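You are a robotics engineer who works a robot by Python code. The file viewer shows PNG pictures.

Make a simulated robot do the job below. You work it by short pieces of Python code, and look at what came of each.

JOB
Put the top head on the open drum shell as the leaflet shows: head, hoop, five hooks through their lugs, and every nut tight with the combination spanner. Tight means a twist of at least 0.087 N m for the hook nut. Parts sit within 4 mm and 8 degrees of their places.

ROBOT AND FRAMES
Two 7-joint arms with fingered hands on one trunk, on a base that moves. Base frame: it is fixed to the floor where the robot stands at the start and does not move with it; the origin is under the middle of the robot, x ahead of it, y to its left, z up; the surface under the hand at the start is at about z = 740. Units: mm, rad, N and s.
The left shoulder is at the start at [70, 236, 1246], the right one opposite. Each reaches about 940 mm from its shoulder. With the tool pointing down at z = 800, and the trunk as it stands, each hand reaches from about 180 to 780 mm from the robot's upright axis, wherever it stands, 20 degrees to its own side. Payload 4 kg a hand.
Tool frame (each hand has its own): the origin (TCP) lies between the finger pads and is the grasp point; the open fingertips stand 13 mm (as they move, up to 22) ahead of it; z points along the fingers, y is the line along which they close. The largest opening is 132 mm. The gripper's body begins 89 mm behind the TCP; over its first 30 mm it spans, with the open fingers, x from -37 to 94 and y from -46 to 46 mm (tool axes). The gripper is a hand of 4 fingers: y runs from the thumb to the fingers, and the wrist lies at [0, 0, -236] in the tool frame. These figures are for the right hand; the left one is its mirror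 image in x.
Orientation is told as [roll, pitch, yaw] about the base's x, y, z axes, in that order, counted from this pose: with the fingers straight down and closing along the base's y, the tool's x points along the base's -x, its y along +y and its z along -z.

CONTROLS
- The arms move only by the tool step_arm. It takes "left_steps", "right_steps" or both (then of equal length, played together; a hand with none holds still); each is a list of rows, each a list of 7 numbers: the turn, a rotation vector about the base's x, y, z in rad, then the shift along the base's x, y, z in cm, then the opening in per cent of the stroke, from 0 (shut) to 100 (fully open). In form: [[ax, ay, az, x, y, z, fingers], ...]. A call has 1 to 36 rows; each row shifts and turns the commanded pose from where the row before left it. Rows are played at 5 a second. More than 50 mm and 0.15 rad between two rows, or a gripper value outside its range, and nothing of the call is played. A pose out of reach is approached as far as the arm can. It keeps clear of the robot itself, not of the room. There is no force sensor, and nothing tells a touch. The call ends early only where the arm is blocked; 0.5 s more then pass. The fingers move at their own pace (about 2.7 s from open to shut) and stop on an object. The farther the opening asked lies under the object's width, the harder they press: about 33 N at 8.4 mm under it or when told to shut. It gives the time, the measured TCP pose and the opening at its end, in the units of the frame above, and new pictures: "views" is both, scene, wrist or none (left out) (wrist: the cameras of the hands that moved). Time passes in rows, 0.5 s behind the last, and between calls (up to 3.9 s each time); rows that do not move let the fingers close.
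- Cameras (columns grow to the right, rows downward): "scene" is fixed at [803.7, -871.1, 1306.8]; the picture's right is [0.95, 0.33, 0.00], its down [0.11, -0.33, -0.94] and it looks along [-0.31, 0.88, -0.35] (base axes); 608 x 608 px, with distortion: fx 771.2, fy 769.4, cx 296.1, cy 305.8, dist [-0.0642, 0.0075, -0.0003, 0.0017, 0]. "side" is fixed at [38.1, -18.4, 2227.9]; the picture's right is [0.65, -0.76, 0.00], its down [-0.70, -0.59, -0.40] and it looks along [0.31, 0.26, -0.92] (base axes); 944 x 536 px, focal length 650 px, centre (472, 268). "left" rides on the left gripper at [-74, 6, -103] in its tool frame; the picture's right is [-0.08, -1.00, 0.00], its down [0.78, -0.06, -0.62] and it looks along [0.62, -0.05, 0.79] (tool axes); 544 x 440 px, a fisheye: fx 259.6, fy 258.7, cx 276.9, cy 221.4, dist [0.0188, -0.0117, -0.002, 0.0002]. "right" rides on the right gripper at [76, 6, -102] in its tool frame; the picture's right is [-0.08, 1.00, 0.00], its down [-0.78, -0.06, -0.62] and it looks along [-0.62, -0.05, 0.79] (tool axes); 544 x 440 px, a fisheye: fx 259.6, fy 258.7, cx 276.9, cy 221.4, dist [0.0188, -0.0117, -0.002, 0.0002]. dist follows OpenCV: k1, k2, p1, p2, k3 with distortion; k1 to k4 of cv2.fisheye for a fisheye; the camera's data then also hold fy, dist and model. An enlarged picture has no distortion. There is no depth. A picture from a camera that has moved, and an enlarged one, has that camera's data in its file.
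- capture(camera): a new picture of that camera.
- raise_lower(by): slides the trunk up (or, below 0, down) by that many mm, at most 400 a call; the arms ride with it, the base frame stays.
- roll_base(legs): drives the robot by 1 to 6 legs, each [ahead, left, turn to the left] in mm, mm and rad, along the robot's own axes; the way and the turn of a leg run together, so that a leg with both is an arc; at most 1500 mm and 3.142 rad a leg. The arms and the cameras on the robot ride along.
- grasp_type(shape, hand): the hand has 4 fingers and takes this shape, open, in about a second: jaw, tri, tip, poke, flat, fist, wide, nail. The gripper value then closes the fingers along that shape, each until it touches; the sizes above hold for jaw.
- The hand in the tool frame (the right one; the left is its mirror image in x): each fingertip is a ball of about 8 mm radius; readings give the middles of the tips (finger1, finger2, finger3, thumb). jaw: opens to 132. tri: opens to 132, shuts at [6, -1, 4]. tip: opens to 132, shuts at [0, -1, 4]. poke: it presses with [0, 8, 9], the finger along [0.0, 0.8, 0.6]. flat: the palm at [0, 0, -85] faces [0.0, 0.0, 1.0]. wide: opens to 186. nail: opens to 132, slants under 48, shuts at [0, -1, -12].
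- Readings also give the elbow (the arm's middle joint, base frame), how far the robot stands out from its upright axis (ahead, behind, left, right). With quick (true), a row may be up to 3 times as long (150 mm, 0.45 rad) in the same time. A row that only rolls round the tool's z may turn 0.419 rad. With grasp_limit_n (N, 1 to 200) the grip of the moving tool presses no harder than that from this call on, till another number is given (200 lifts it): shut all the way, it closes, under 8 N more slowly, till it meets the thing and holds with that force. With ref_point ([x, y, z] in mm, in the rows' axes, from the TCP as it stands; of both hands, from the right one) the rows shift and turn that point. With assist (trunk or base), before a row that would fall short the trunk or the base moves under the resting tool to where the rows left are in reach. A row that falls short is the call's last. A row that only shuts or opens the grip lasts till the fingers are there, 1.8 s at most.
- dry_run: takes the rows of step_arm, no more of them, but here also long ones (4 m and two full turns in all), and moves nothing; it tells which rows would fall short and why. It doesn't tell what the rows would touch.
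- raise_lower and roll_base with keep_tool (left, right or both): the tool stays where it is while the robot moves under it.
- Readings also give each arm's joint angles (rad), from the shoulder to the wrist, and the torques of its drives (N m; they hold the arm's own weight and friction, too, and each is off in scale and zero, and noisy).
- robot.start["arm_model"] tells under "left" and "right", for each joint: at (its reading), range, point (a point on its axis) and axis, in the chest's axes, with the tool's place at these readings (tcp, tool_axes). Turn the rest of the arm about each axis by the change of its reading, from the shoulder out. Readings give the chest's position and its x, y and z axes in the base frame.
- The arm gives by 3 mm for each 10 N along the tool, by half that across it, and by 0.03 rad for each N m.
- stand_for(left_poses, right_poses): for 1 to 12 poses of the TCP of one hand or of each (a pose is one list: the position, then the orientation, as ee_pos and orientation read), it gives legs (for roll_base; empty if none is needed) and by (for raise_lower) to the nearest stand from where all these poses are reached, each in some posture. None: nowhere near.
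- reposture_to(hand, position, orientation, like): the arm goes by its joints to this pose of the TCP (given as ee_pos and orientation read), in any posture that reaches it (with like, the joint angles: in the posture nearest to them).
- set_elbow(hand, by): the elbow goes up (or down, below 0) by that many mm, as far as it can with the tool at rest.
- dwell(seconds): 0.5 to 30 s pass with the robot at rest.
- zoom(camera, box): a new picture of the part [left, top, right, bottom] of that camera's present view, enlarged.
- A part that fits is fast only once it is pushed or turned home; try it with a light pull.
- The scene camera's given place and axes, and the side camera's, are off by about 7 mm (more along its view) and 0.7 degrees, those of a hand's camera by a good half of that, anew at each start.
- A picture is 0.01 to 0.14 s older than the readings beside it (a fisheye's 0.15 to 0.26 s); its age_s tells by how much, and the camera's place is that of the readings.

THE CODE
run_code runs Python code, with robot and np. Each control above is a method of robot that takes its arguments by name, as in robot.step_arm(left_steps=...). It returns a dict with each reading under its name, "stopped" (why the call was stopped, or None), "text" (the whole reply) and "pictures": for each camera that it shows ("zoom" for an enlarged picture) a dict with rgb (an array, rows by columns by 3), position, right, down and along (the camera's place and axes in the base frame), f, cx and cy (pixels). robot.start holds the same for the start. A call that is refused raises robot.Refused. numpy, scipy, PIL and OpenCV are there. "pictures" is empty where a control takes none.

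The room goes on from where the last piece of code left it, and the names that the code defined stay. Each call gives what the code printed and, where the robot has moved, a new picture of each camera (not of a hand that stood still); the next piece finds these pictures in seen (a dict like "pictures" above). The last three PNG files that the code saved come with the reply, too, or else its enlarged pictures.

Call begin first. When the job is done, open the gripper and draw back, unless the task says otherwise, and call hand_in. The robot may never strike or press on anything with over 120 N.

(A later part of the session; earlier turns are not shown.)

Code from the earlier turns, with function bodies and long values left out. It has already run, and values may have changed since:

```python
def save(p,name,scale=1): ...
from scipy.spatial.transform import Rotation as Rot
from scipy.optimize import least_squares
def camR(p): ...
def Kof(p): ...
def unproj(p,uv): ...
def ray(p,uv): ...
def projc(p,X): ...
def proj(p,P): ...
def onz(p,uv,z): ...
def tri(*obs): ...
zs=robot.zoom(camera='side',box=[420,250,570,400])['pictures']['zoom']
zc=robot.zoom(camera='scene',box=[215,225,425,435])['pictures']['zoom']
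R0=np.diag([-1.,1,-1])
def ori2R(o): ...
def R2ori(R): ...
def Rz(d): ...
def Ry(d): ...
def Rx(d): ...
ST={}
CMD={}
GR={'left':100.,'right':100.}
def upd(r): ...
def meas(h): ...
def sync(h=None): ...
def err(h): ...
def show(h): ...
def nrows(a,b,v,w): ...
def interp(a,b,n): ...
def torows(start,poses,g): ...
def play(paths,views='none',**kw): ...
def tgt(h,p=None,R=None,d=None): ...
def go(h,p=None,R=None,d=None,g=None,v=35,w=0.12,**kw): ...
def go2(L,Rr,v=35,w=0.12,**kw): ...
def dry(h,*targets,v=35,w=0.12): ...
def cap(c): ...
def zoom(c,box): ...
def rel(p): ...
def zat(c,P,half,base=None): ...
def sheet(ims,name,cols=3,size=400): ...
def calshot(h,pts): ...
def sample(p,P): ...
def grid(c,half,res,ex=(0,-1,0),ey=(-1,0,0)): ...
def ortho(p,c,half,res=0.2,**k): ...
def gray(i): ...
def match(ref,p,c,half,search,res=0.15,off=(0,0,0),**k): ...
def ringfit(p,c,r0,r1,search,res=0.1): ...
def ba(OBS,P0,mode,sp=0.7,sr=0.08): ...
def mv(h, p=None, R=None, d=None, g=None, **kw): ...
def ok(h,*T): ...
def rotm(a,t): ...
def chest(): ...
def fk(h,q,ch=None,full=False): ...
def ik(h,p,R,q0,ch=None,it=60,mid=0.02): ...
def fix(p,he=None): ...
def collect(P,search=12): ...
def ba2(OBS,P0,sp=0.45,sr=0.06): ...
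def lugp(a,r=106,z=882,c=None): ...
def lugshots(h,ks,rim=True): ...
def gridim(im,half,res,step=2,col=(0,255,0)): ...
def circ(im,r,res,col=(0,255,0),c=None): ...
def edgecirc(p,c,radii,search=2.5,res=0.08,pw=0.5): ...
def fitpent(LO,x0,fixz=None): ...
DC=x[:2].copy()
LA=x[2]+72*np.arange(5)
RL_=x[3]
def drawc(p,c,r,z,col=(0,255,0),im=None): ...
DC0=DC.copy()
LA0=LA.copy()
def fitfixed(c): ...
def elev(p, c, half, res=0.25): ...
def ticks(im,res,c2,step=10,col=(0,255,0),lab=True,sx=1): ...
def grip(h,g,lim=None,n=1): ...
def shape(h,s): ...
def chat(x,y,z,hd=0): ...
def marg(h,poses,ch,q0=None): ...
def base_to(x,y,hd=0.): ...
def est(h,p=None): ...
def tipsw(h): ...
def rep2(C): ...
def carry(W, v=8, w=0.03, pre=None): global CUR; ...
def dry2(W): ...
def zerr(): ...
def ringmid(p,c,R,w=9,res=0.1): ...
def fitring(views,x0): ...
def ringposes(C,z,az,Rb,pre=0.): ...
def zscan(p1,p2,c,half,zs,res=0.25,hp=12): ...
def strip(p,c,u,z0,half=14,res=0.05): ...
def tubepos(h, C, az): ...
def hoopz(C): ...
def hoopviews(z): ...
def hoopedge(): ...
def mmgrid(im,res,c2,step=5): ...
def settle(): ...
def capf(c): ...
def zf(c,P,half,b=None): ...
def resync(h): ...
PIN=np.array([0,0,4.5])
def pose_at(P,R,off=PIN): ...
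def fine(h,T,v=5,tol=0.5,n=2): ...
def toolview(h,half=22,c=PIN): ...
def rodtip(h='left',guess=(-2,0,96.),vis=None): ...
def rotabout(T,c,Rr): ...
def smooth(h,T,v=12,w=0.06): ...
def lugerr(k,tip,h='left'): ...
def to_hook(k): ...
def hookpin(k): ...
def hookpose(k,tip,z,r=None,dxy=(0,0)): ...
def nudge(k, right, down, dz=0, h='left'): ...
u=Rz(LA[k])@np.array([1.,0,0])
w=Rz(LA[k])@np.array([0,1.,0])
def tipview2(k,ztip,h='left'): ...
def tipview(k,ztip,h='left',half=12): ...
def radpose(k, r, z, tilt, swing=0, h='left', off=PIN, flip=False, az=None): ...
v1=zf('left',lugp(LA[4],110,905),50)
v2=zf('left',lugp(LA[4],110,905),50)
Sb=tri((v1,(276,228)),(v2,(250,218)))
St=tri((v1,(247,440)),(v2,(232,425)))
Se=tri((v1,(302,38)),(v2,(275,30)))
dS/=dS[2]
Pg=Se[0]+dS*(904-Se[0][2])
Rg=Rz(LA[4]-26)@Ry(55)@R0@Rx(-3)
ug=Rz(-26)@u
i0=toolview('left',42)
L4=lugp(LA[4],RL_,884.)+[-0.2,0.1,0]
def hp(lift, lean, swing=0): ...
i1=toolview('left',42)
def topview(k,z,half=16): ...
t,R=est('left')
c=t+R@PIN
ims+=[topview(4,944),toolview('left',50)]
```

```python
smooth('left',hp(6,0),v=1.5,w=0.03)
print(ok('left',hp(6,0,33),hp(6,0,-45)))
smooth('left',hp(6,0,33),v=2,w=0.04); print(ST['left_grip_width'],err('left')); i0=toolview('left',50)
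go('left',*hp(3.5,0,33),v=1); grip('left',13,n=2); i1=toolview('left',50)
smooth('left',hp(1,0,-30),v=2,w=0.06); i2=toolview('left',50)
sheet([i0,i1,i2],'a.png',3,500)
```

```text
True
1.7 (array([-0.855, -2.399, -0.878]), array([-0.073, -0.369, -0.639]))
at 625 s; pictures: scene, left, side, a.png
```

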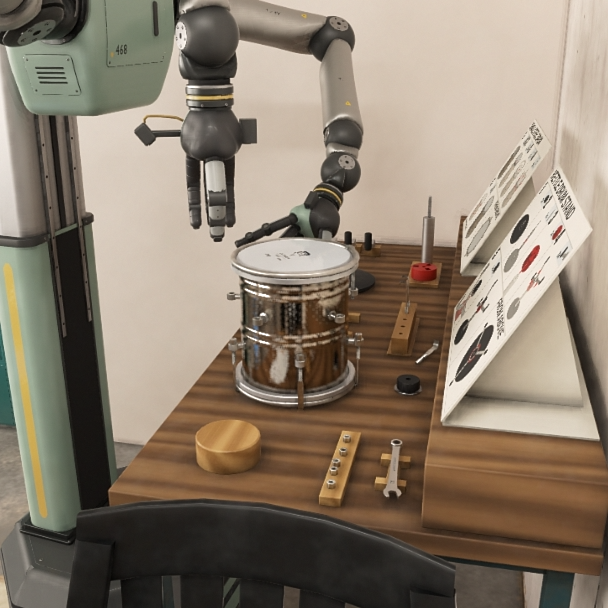

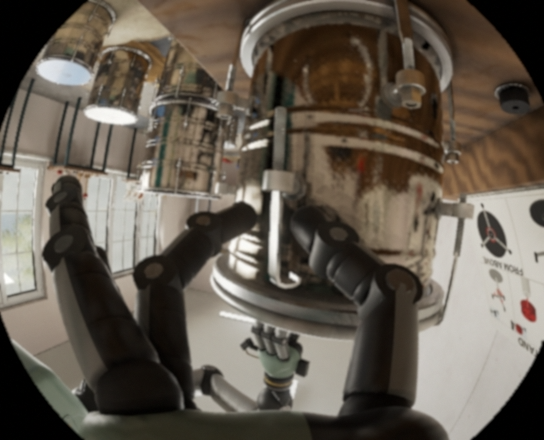

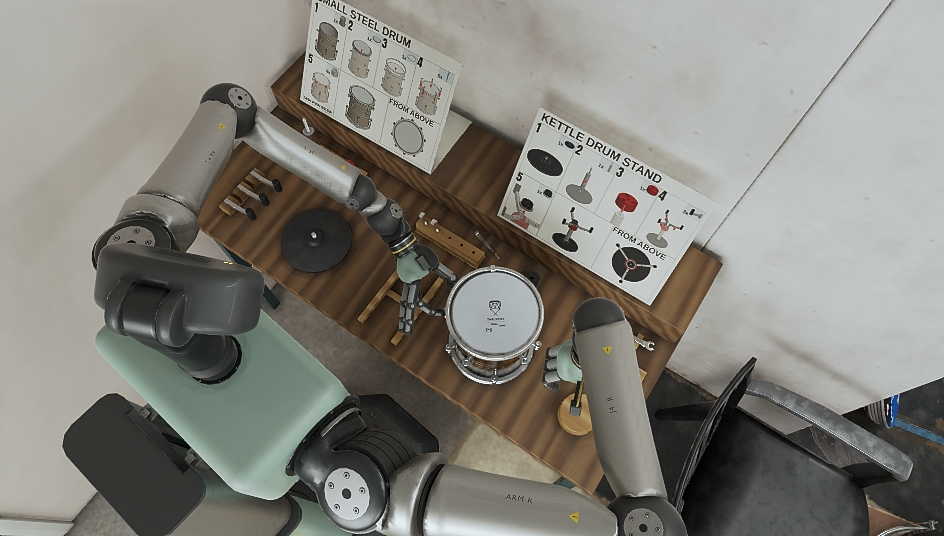

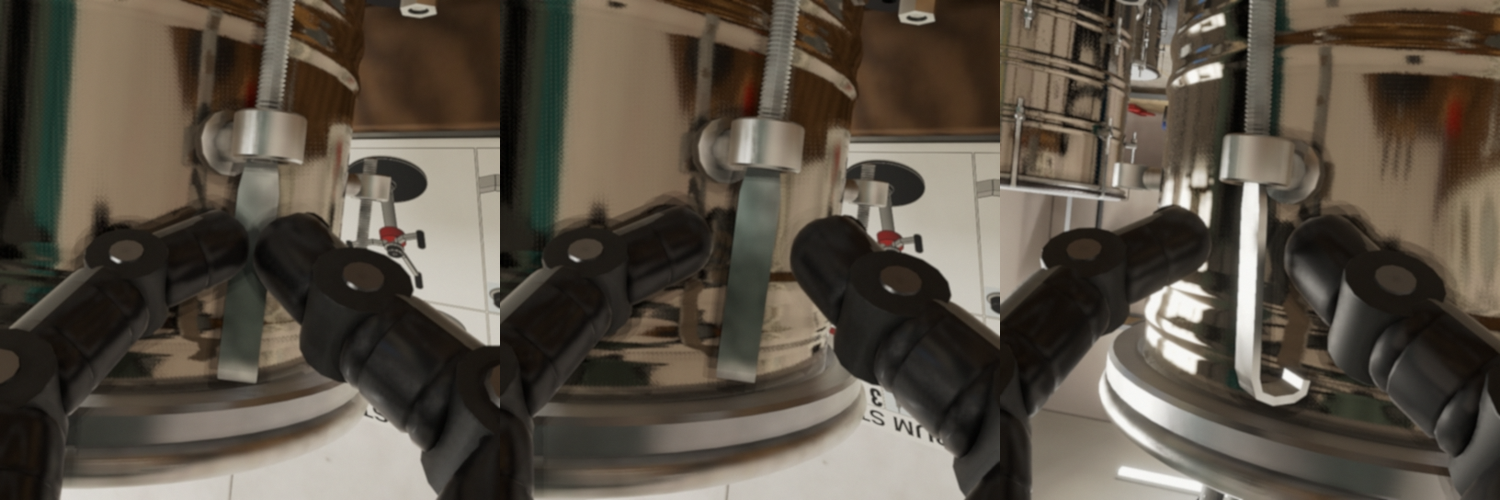

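```python
zs['cam']='side'; zc['cam']='scene'; ZS=fix(zs); ZC=fix(zc)
def track0():
    v=zf('side',[*DC,850],135); A=[];B=[]
    for a,z in[(LA0[0]-36,835),(LA0[0]+36,835),(LA0[1]+36,835),(LA0[1],889),(LA0[0],889)]:
        P=lugp(a,RL_,z,DC0); q,s=match(ZS,v,P,8,6); print(round(a),q-P,round(s,2))
        if s>0.7: A.append(P[:2]-DC0);B.append(q[:2])
    A=np.array(A);B=np.array(B)
    s=least_squares(lambda x:(A@Rz(x[2])[:2,:2].T+x[:2]-B).ravel(),[*DC0,0],loss='soft_l1',f_scale=0.3); print(s.x-[*DC0,0],np.abs(s.fun).max()); return s.x
x=track0()
z=zf('side',[*DC,960],125); save(circ(ortho(z,[*x[:2],960.5],112,0.3),[94,102.6],0.3),'c.png')
```

```text
150 [ 0.044 -0.184  0.   ] 0.85
222 [ 0.065 -0.167  0.   ] 0.9
294 [ 0.088 -0.14   0.   ] 0.95
258 [ 0.125 -0.243  0.   ] 0.83
186 [ 0.033 -0.195  0.   ] 0.88
[ 0.056 -0.169  0.018] 0.06703890359790421
at 625 s; pictures: c.png
```

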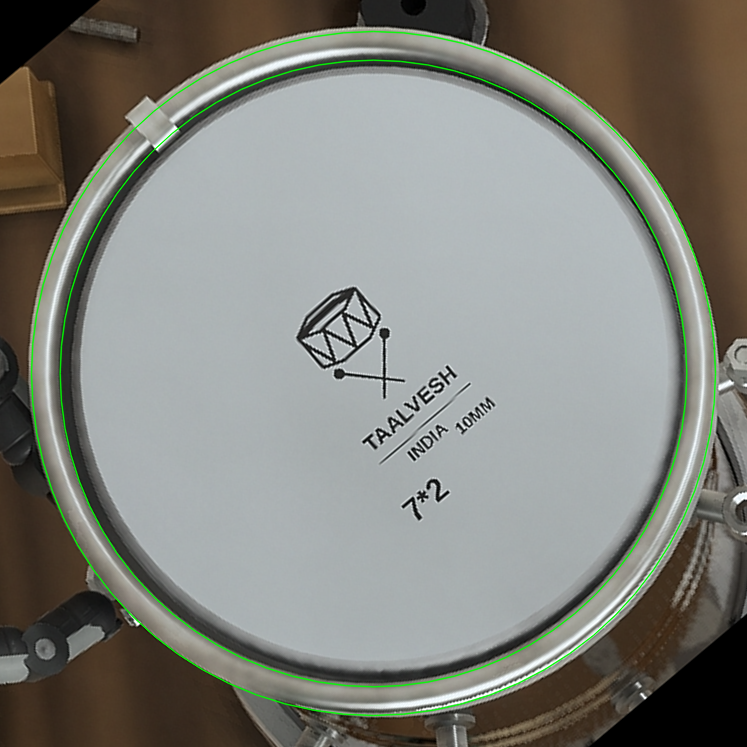

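```python
z=zf('scene',[*DC,950],125); save(drawc(z,DC,101.4,947.5),'b.png',1.2)
resync('left'); fine('left',hp(1,0,-30),v=2)
grip('left',0,lim=3,n=4); print(ST['left_grip_width'],ST['left_fingertips'][1::2]); i0=toolview('left',50)
smooth('left',hp(5,0,-30),v=1.5); smooth('left',hp(5,0,-8),v=2,w=0.04); print(ST['left_grip_width'],err('left')); i1=toolview('left',50)
sheet([i0,i1,topview(4,940)],'a.png',3,500)
```

```text
0.0 [[0.0, 6.5, 6.3], [-0.2, -9.8, 4.0]]
0.0 (array([-0.227, -1.398, -0.378]), array([-0.404,  0.143,  0.033]))
at 636 s; pictures: scene, left, side, b.png, a.png
```

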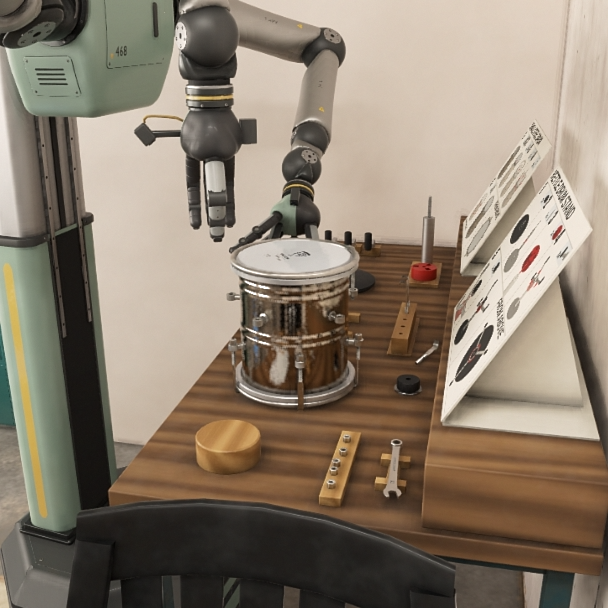

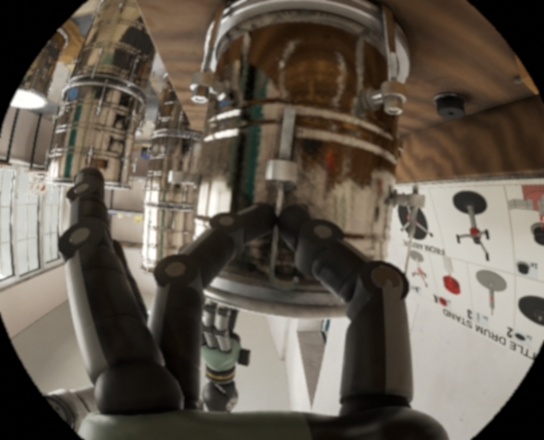

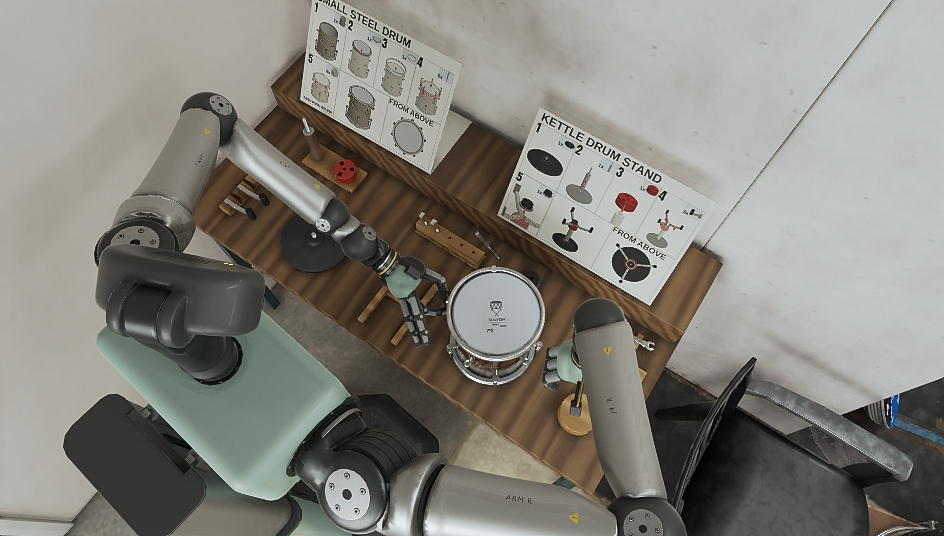

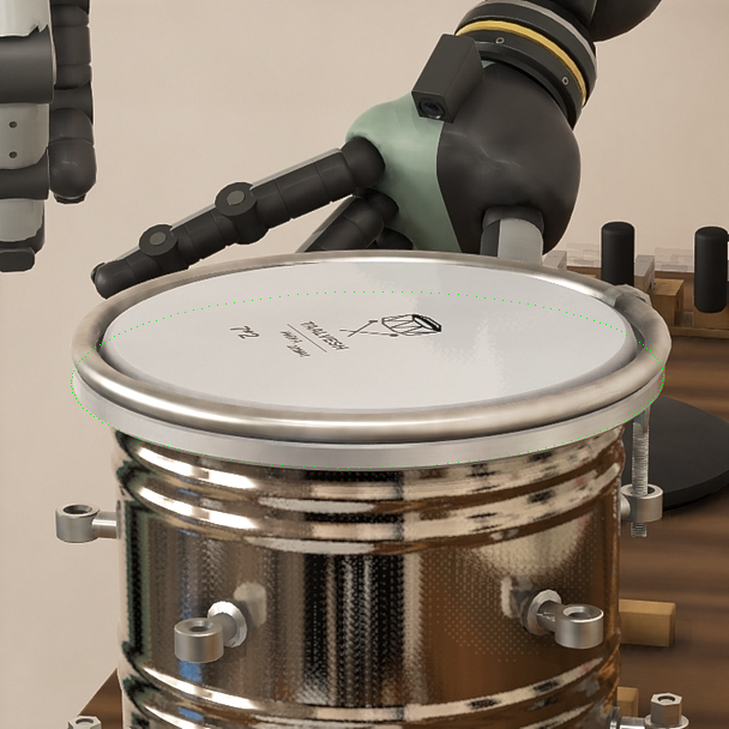

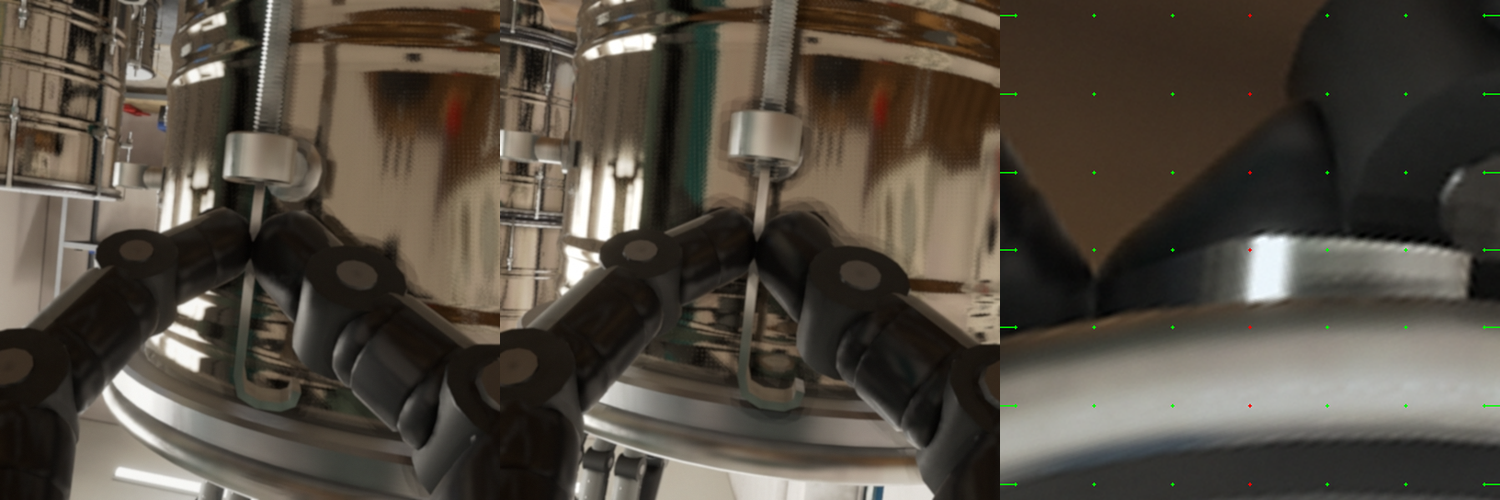

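```python
x=track0(); DC=x[:2].copy(); LA=LA0+x[2]
t,R=est('left'); c=t+R@PIN; print('pinch',np.linalg.norm(c[:2]-DC),c[2])
u=Rz(LA[4])@np.array([1.,0,0]); w=Rz(LA[4])@np.array([0,1.,0])
ims=[topview(4,940)]
T=rotabout(CMD['left'],lugp(LA[4],RL_,884),Rot.from_rotvec(w*np.radians(5)).as_matrix()); smooth('left',T,v=1,w=0.02)
ims.append(topview(4,940)); t,R=est('left'); c=t+R@PIN; print('pinch',np.linalg.norm(c[:2]-DC),c[2],err('left'))
sheet(ims+[toolview('left',50)],'a.png',3,450)
```

```text
150 [ 0.635 -2.782  0.   ] 0.85
222 [ 0.812 -2.7    0.   ] 0.9
294 [ 0.866 -2.459  0.   ] 0.94
258 [ 0.873 -2.676  0.   ] 0.83
186 [ 0.714 -2.844  0.   ] 0.88
[ 0.693 -2.596  0.108] 0.05546380586355326
pinch 108.47945101875345 908.1531345755001
pinch 110.53219864913359 909.2257082108271 (array([ 0.043, -1.671,  0.788]), array([-0.443,  0.357,  0.431]))
at 639 s; pictures: scene, left, side, a.png
```

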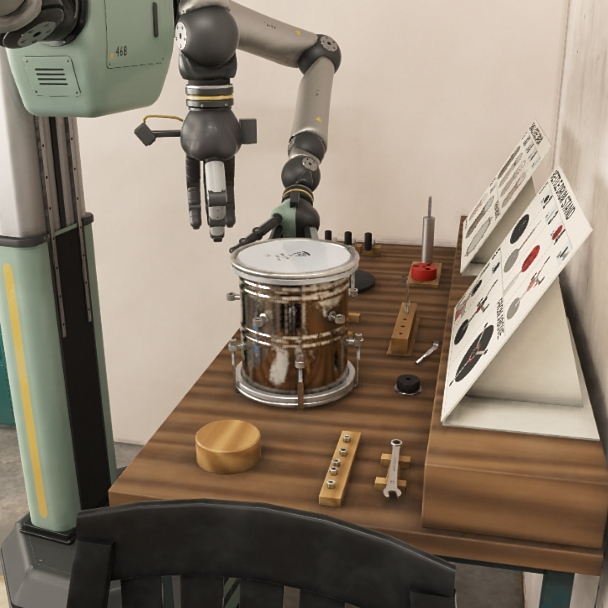

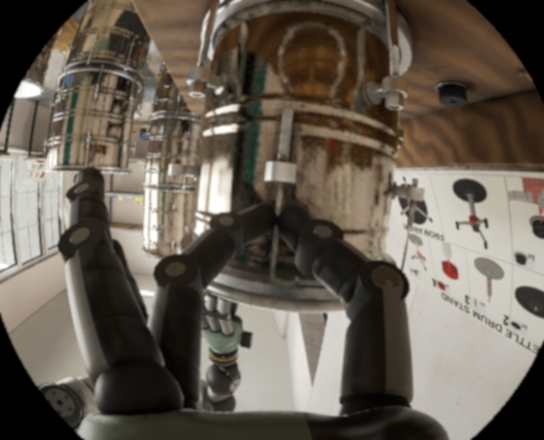

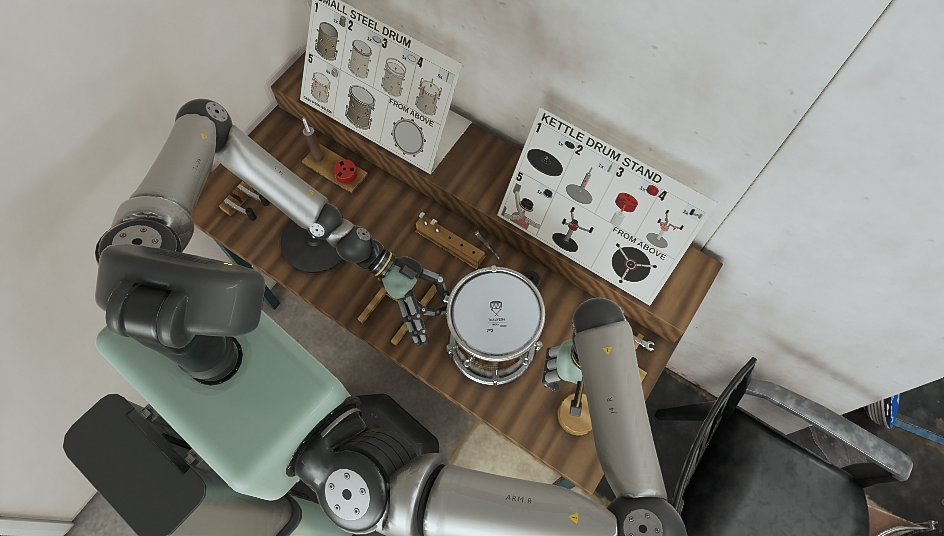

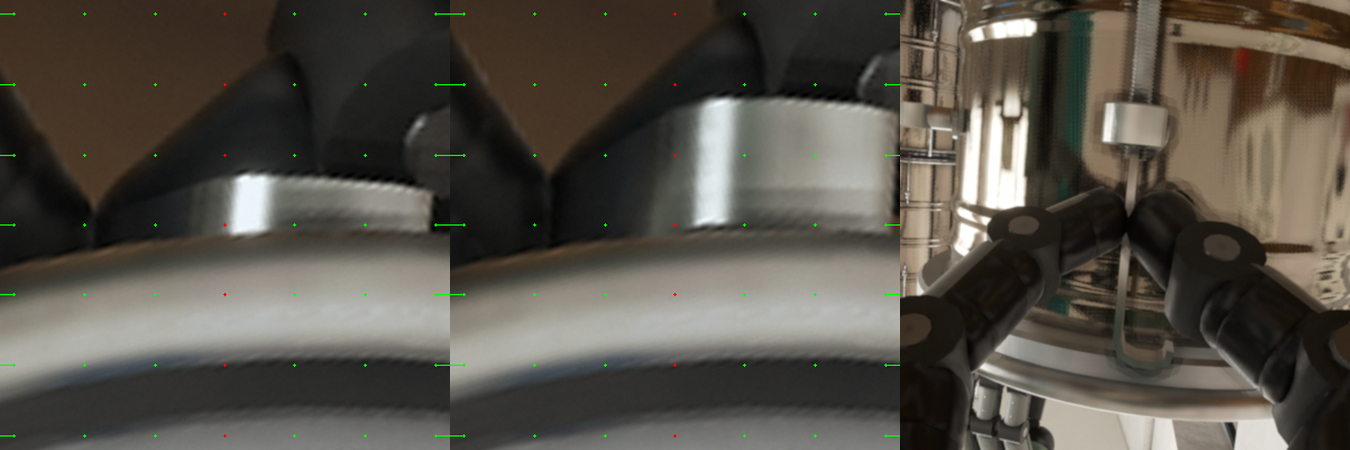

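```python
resync('left'); t,R=est('left'); c=t+R@PIN
L4=lugp(LA[4],RL_,884.)
dirv=(c-L4); dirv=np.array([0,0,1.])+u*np.tan(np.radians(3))
T1=tgt('left',d=dirv*27.5)
def hq(z,tilt,swing,r=108.): return pose_at(lugp(LA[4],r,z),Rz(LA[4]+swing)@Ry(tilt)@R0)
print(ok('left',T1,hq(936,90,-8,110),hq(936,92,-48)))
smooth('left',T1,v=2); settle(); t,R=est('left'); c=t+R@PIN; print('pinch',np.linalg.norm(c[:2]-DC),c[2],err('left'),ST['left_grip_width'])
sheet([topview(4,965,20),toolview('left',60),zf('scene',lugp(LA[4],106,965),25)],'a.png',3,450)
```

```text
True
pinch 112.57290585789693 936.9758304376386 (array([-0.762, -0.392,  0.445]), array([ 0.008, -0.027, -0.065])) 0.0
at 643 s; pictures: scene, left, side, a.png
```

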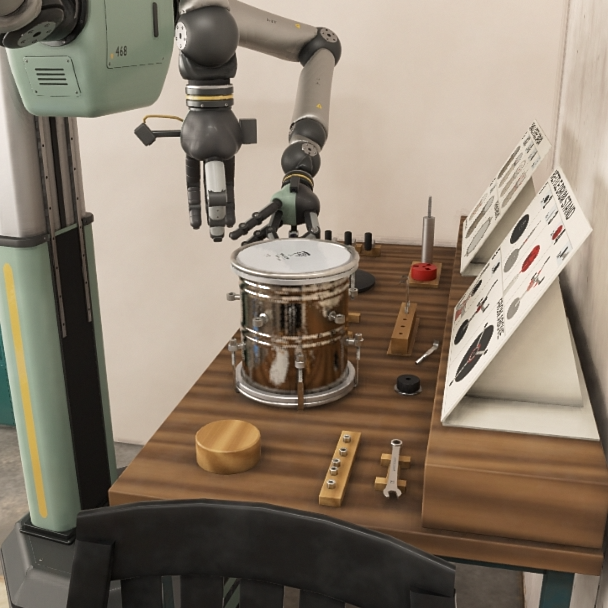

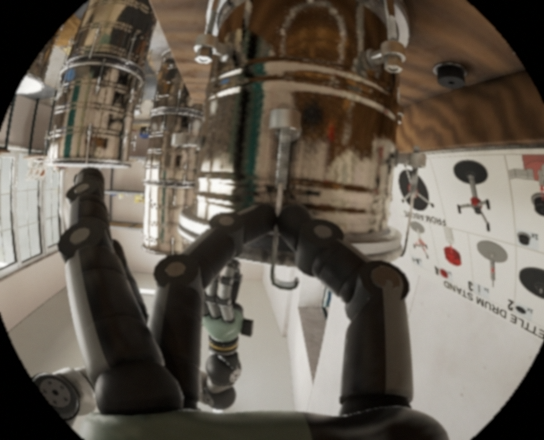

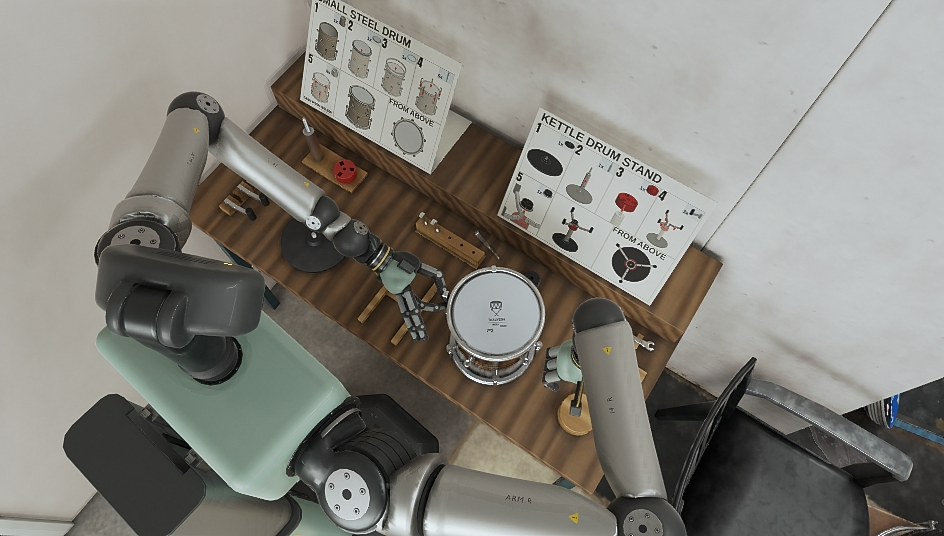

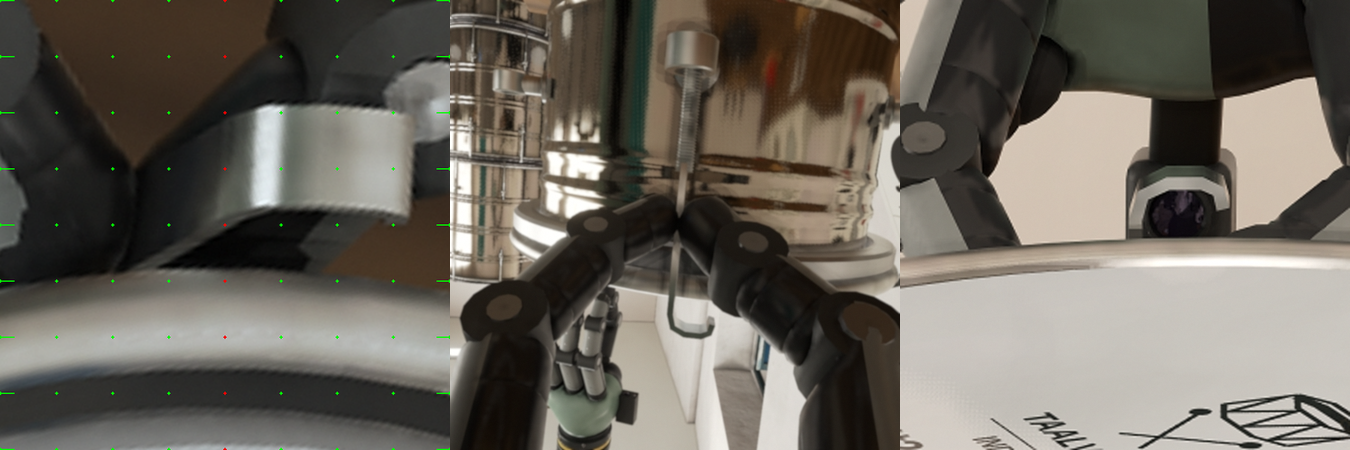

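```python
T=CMD['left']; c=T[0]+T[1]@PIN
ay=T[1][:,1].copy(); ay[2]=0; ay/=np.linalg.norm(ay)
T=rotabout(T,c,Rot.from_rotvec(ay*np.radians(30)).as_matrix()); T=(T[0]-u*1.0,T[1]); print(T[1][:,2])
smooth('left',T,v=2,w=0.04); ims=[topview(4,965,20)]
ca=c-u*3.5
T=rotabout(CMD['left'],ca,Rz(-20)); T=(T[0]-u*1.0,T[1]); smooth('left',T,v=2,w=0.04); ims.append(topview(4,965,20)); print(err('left'))
T=rotabout(CMD['left'],ca-u,Rz(-20)); T=(T[0]-u*0.5,T[1]); smooth('left',T,v=2,w=0.04); ims.append(topview(4,965,20)); print(err('left'))
sheet(ims+[toolview('left',60),zf('scene',lugp(LA[4],106,965),25)],'a.png',3,450)
```

```text
[ 0.228 -0.974  0.005]
(array([-1.439, -0.138, -0.902]), array([ 0.306, -0.507, -0.223]))
(array([0.198, 0.361, 0.798]), array([ 0.033, -0.354, -0.276]))
at 656 s; pictures: scene, left, side, a.png
```

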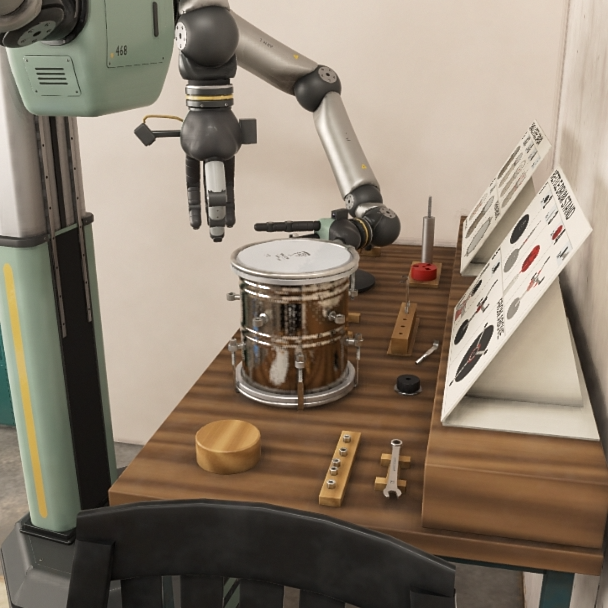

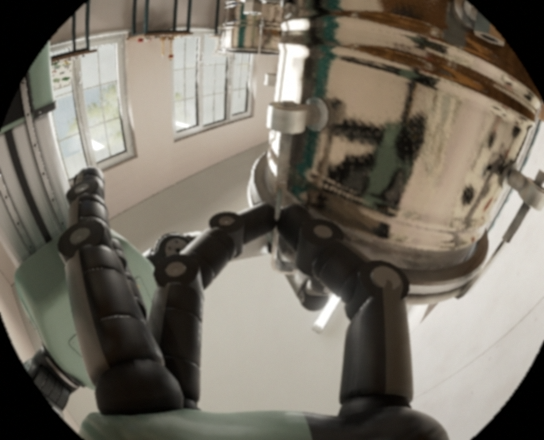

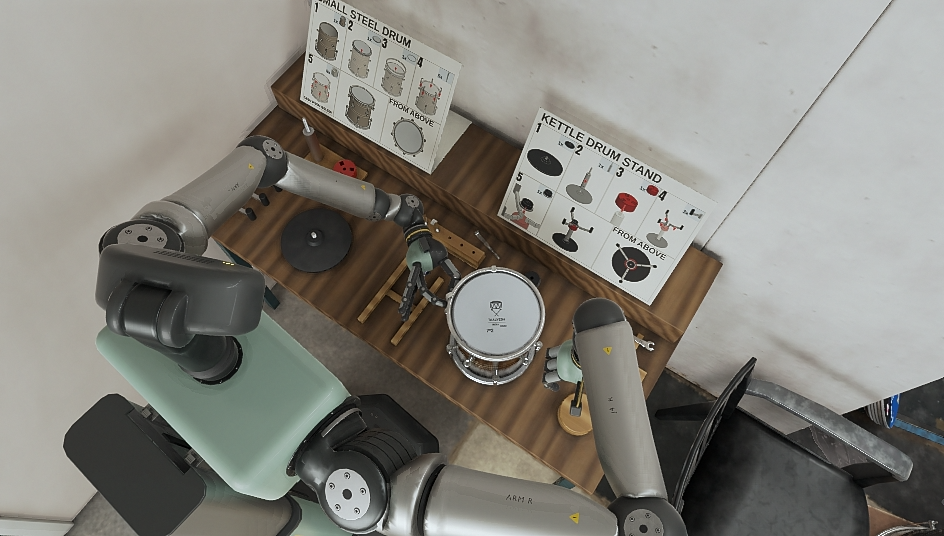

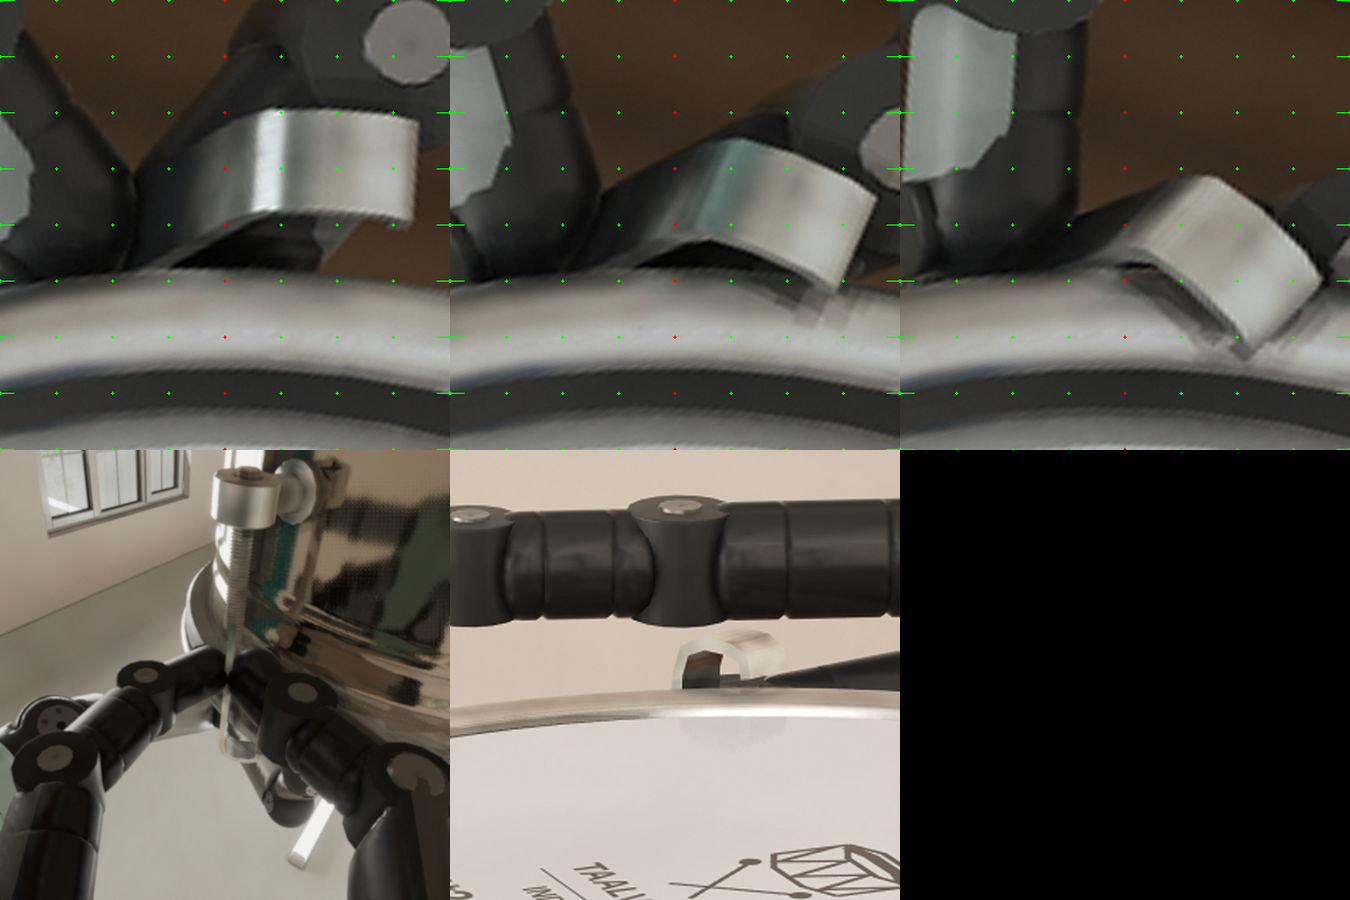

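```python
T=rotabout(CMD['left'],ca-u*1.5,Rz(-5)); T=(T[0]+w*1.5+[0,0,-1.5],T[1]); smooth('left',T,v=1,w=0.03); ims=[topview(4,965,20)]; print(err('left'))
T=CMD['left']; n=4
GR['left']=5.; play({'left':[(T[0]+T[1][:,1]*2.5*i/n,T[1],5.) for i in range(1,n+1)]}); ims.append(topview(4,965,20))
go('left',d=-T[1][:,2]*25+T[1][:,1]*2,v=4); ims.append(topview(4,965,20))
sheet(ims+[toolview('left',60),zf('scene',lugp(LA[4],106,965),25)],'a.png',3,450)
```

```text
(array([-1.282, -0.066,  0.198]), array([-0.167, -0.129,  0.2  ]))
at 663 s; pictures: scene, left, side, a.png
```

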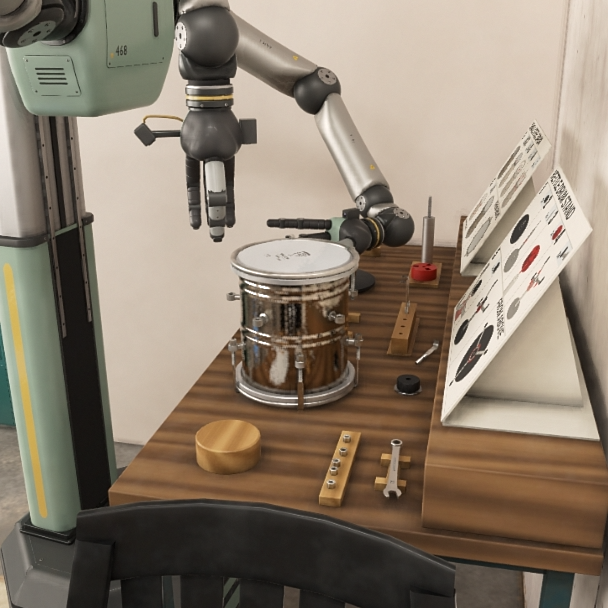

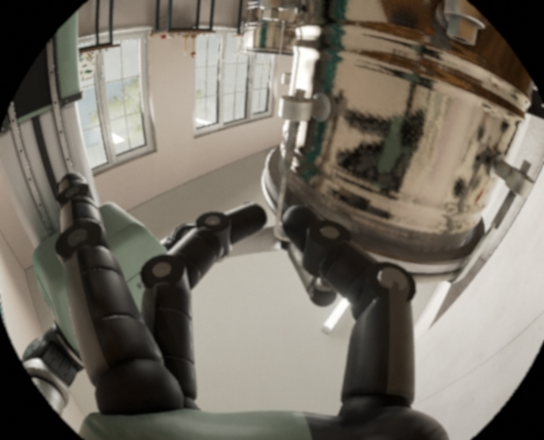

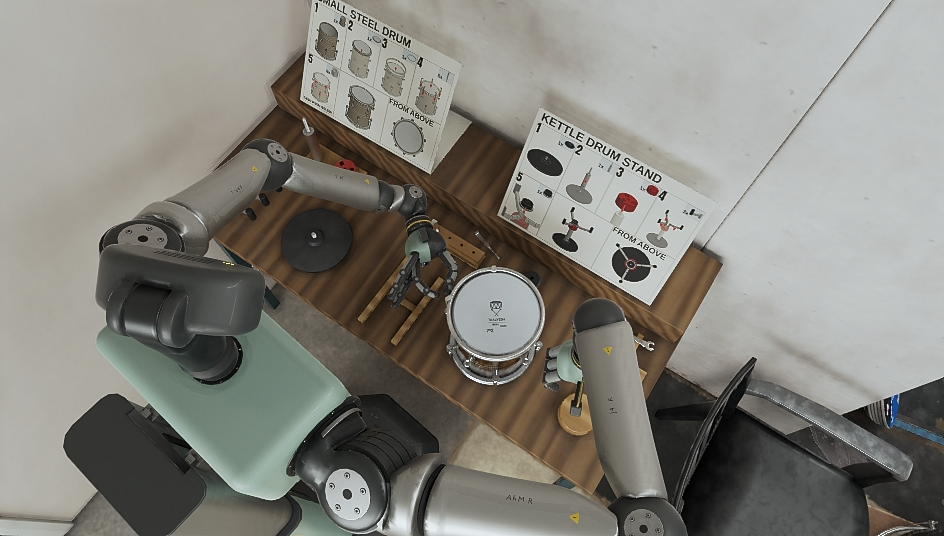

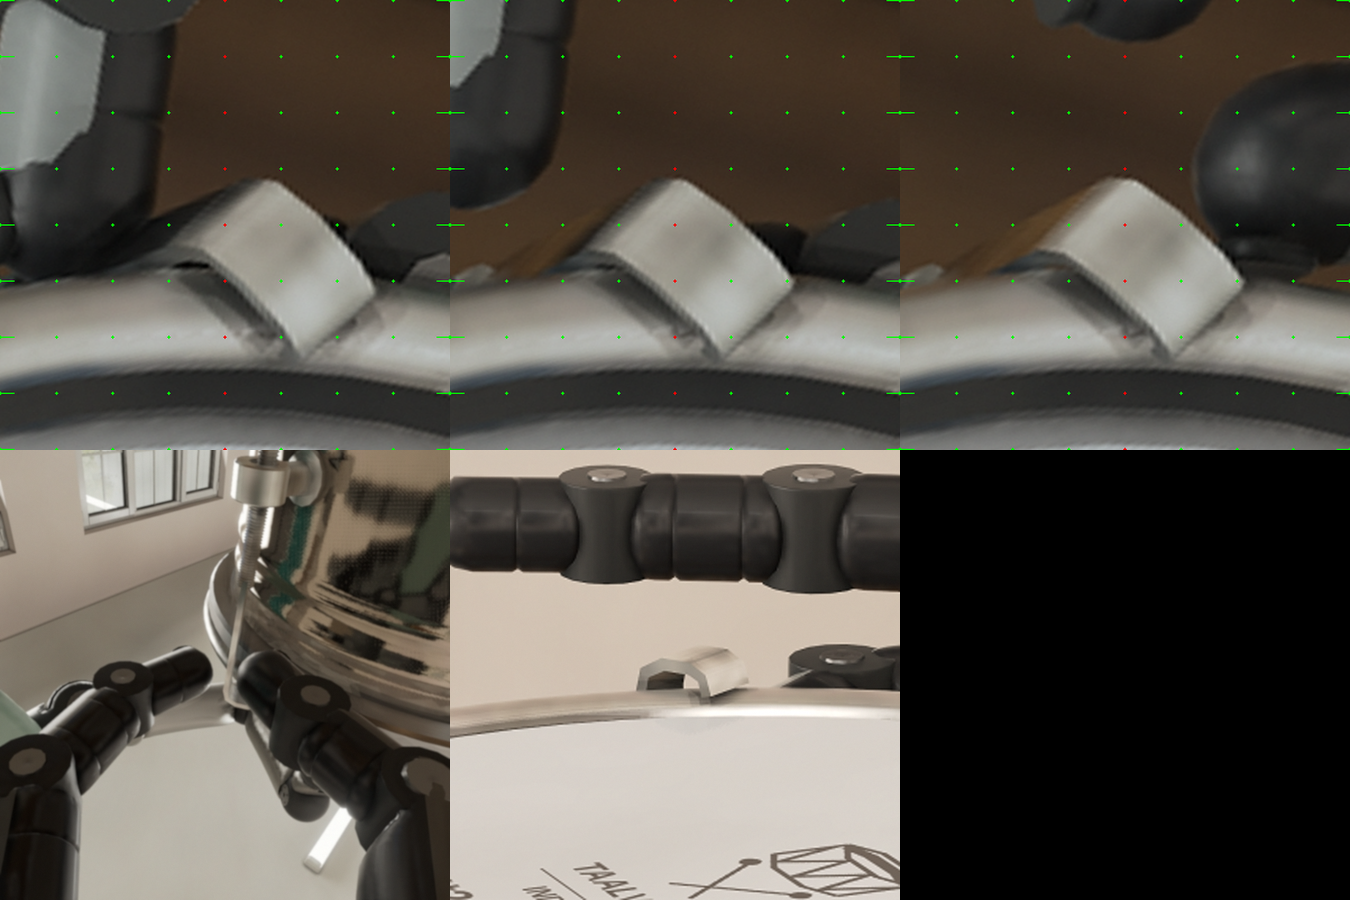

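```python
go('left',d=u*15,v=5); grip('left',25,n=2); x=track0(); DC=x[:2].copy(); LA=LA0+x[2]
fo=np.array([0,24.2,5.])
def fp(r,tang=0,z=936): return pose_at(lugp(LA[4],r,z)+w*tang,Rz(LA[4]-15)@Ry(90)@R0,fo)
smooth('left',fp(135),v=6,w=0.06); resync('left'); fine('left',fp(121),v=4)
ims=[]
for r in[118,116.5,115]:
    go('left',*fp(r),v=1); ims.append(topview(4,965,20)); print(err('left'))
sheet(ims,'a.png',3,450)
```

```text
150 [ 0.629 -2.821  0.   ] 0.86
222 [ 0.817 -2.724  0.   ] 0.88
294 [ 0.835 -2.503  0.   ] 0.94
258 [ 0.831 -2.745  0.   ] 0.83
186 [ 0.684 -2.874  0.   ] 0.88
[ 0.679 -2.644  0.1  ] 0.06557328002131158
(array([-1.729,  0.564,  0.8  ]), array([-0.302, -0.329, -0.041]))
(array([-2.34 , -1.366,  0.8  ]), array([-0.261, -0.289, -0.099]))
(array([-1.451, -0.896, -0.2  ]), array([-0.218, -0.25 ,  0.13 ]))
at 677 s; pictures: scene, left, side, a.png
```

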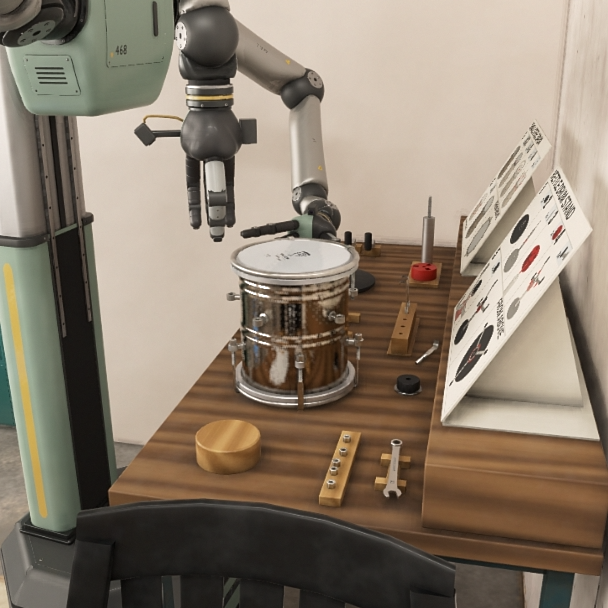

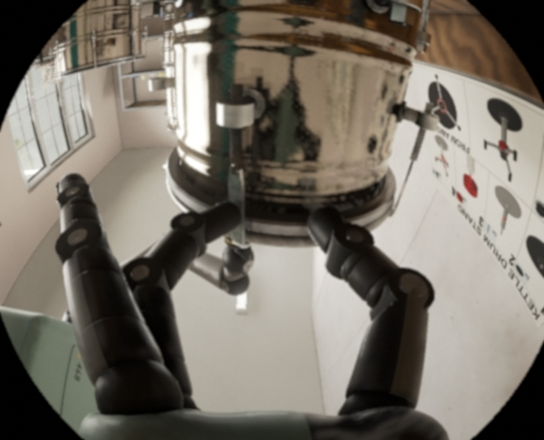

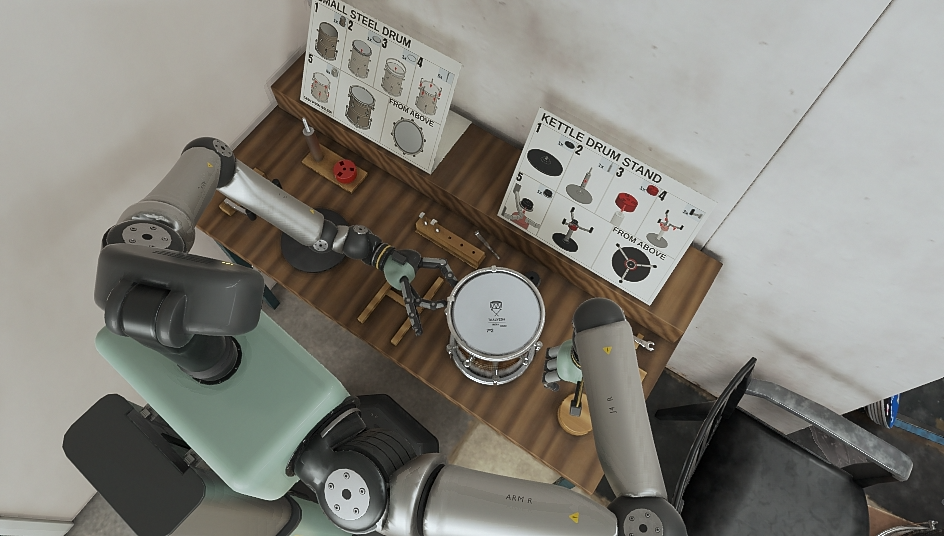

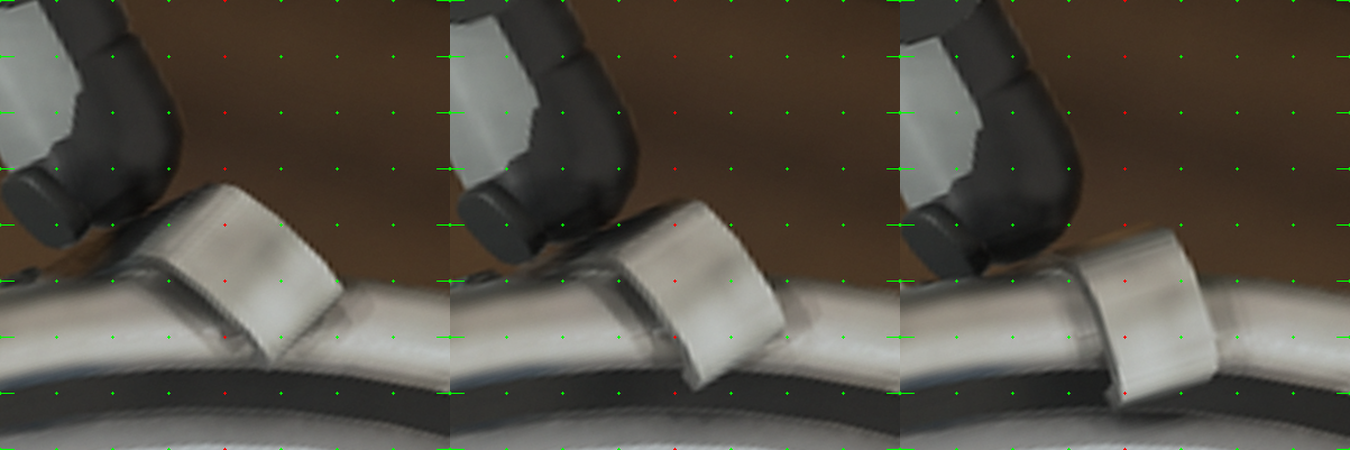

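```python
go('left',*fp(117,-2),v=1); go('left',*fp(114.8,-2.2),v=1); ims=[topview(4,965,20)]
go('left',*fp(114,-2.2),v=1); ims.append(topview(4,965,20))
go('left',*fp(135,-2),v=4); ims.append(topview(4,965,20))
sheet(ims+[zf('scene',lugp(LA[4],100,965),22),zf('left',lugp(LA[4],106,915),60)],'a.png',3,450)
```

```text
at 682 s; pictures: scene, left, side, a.png
```

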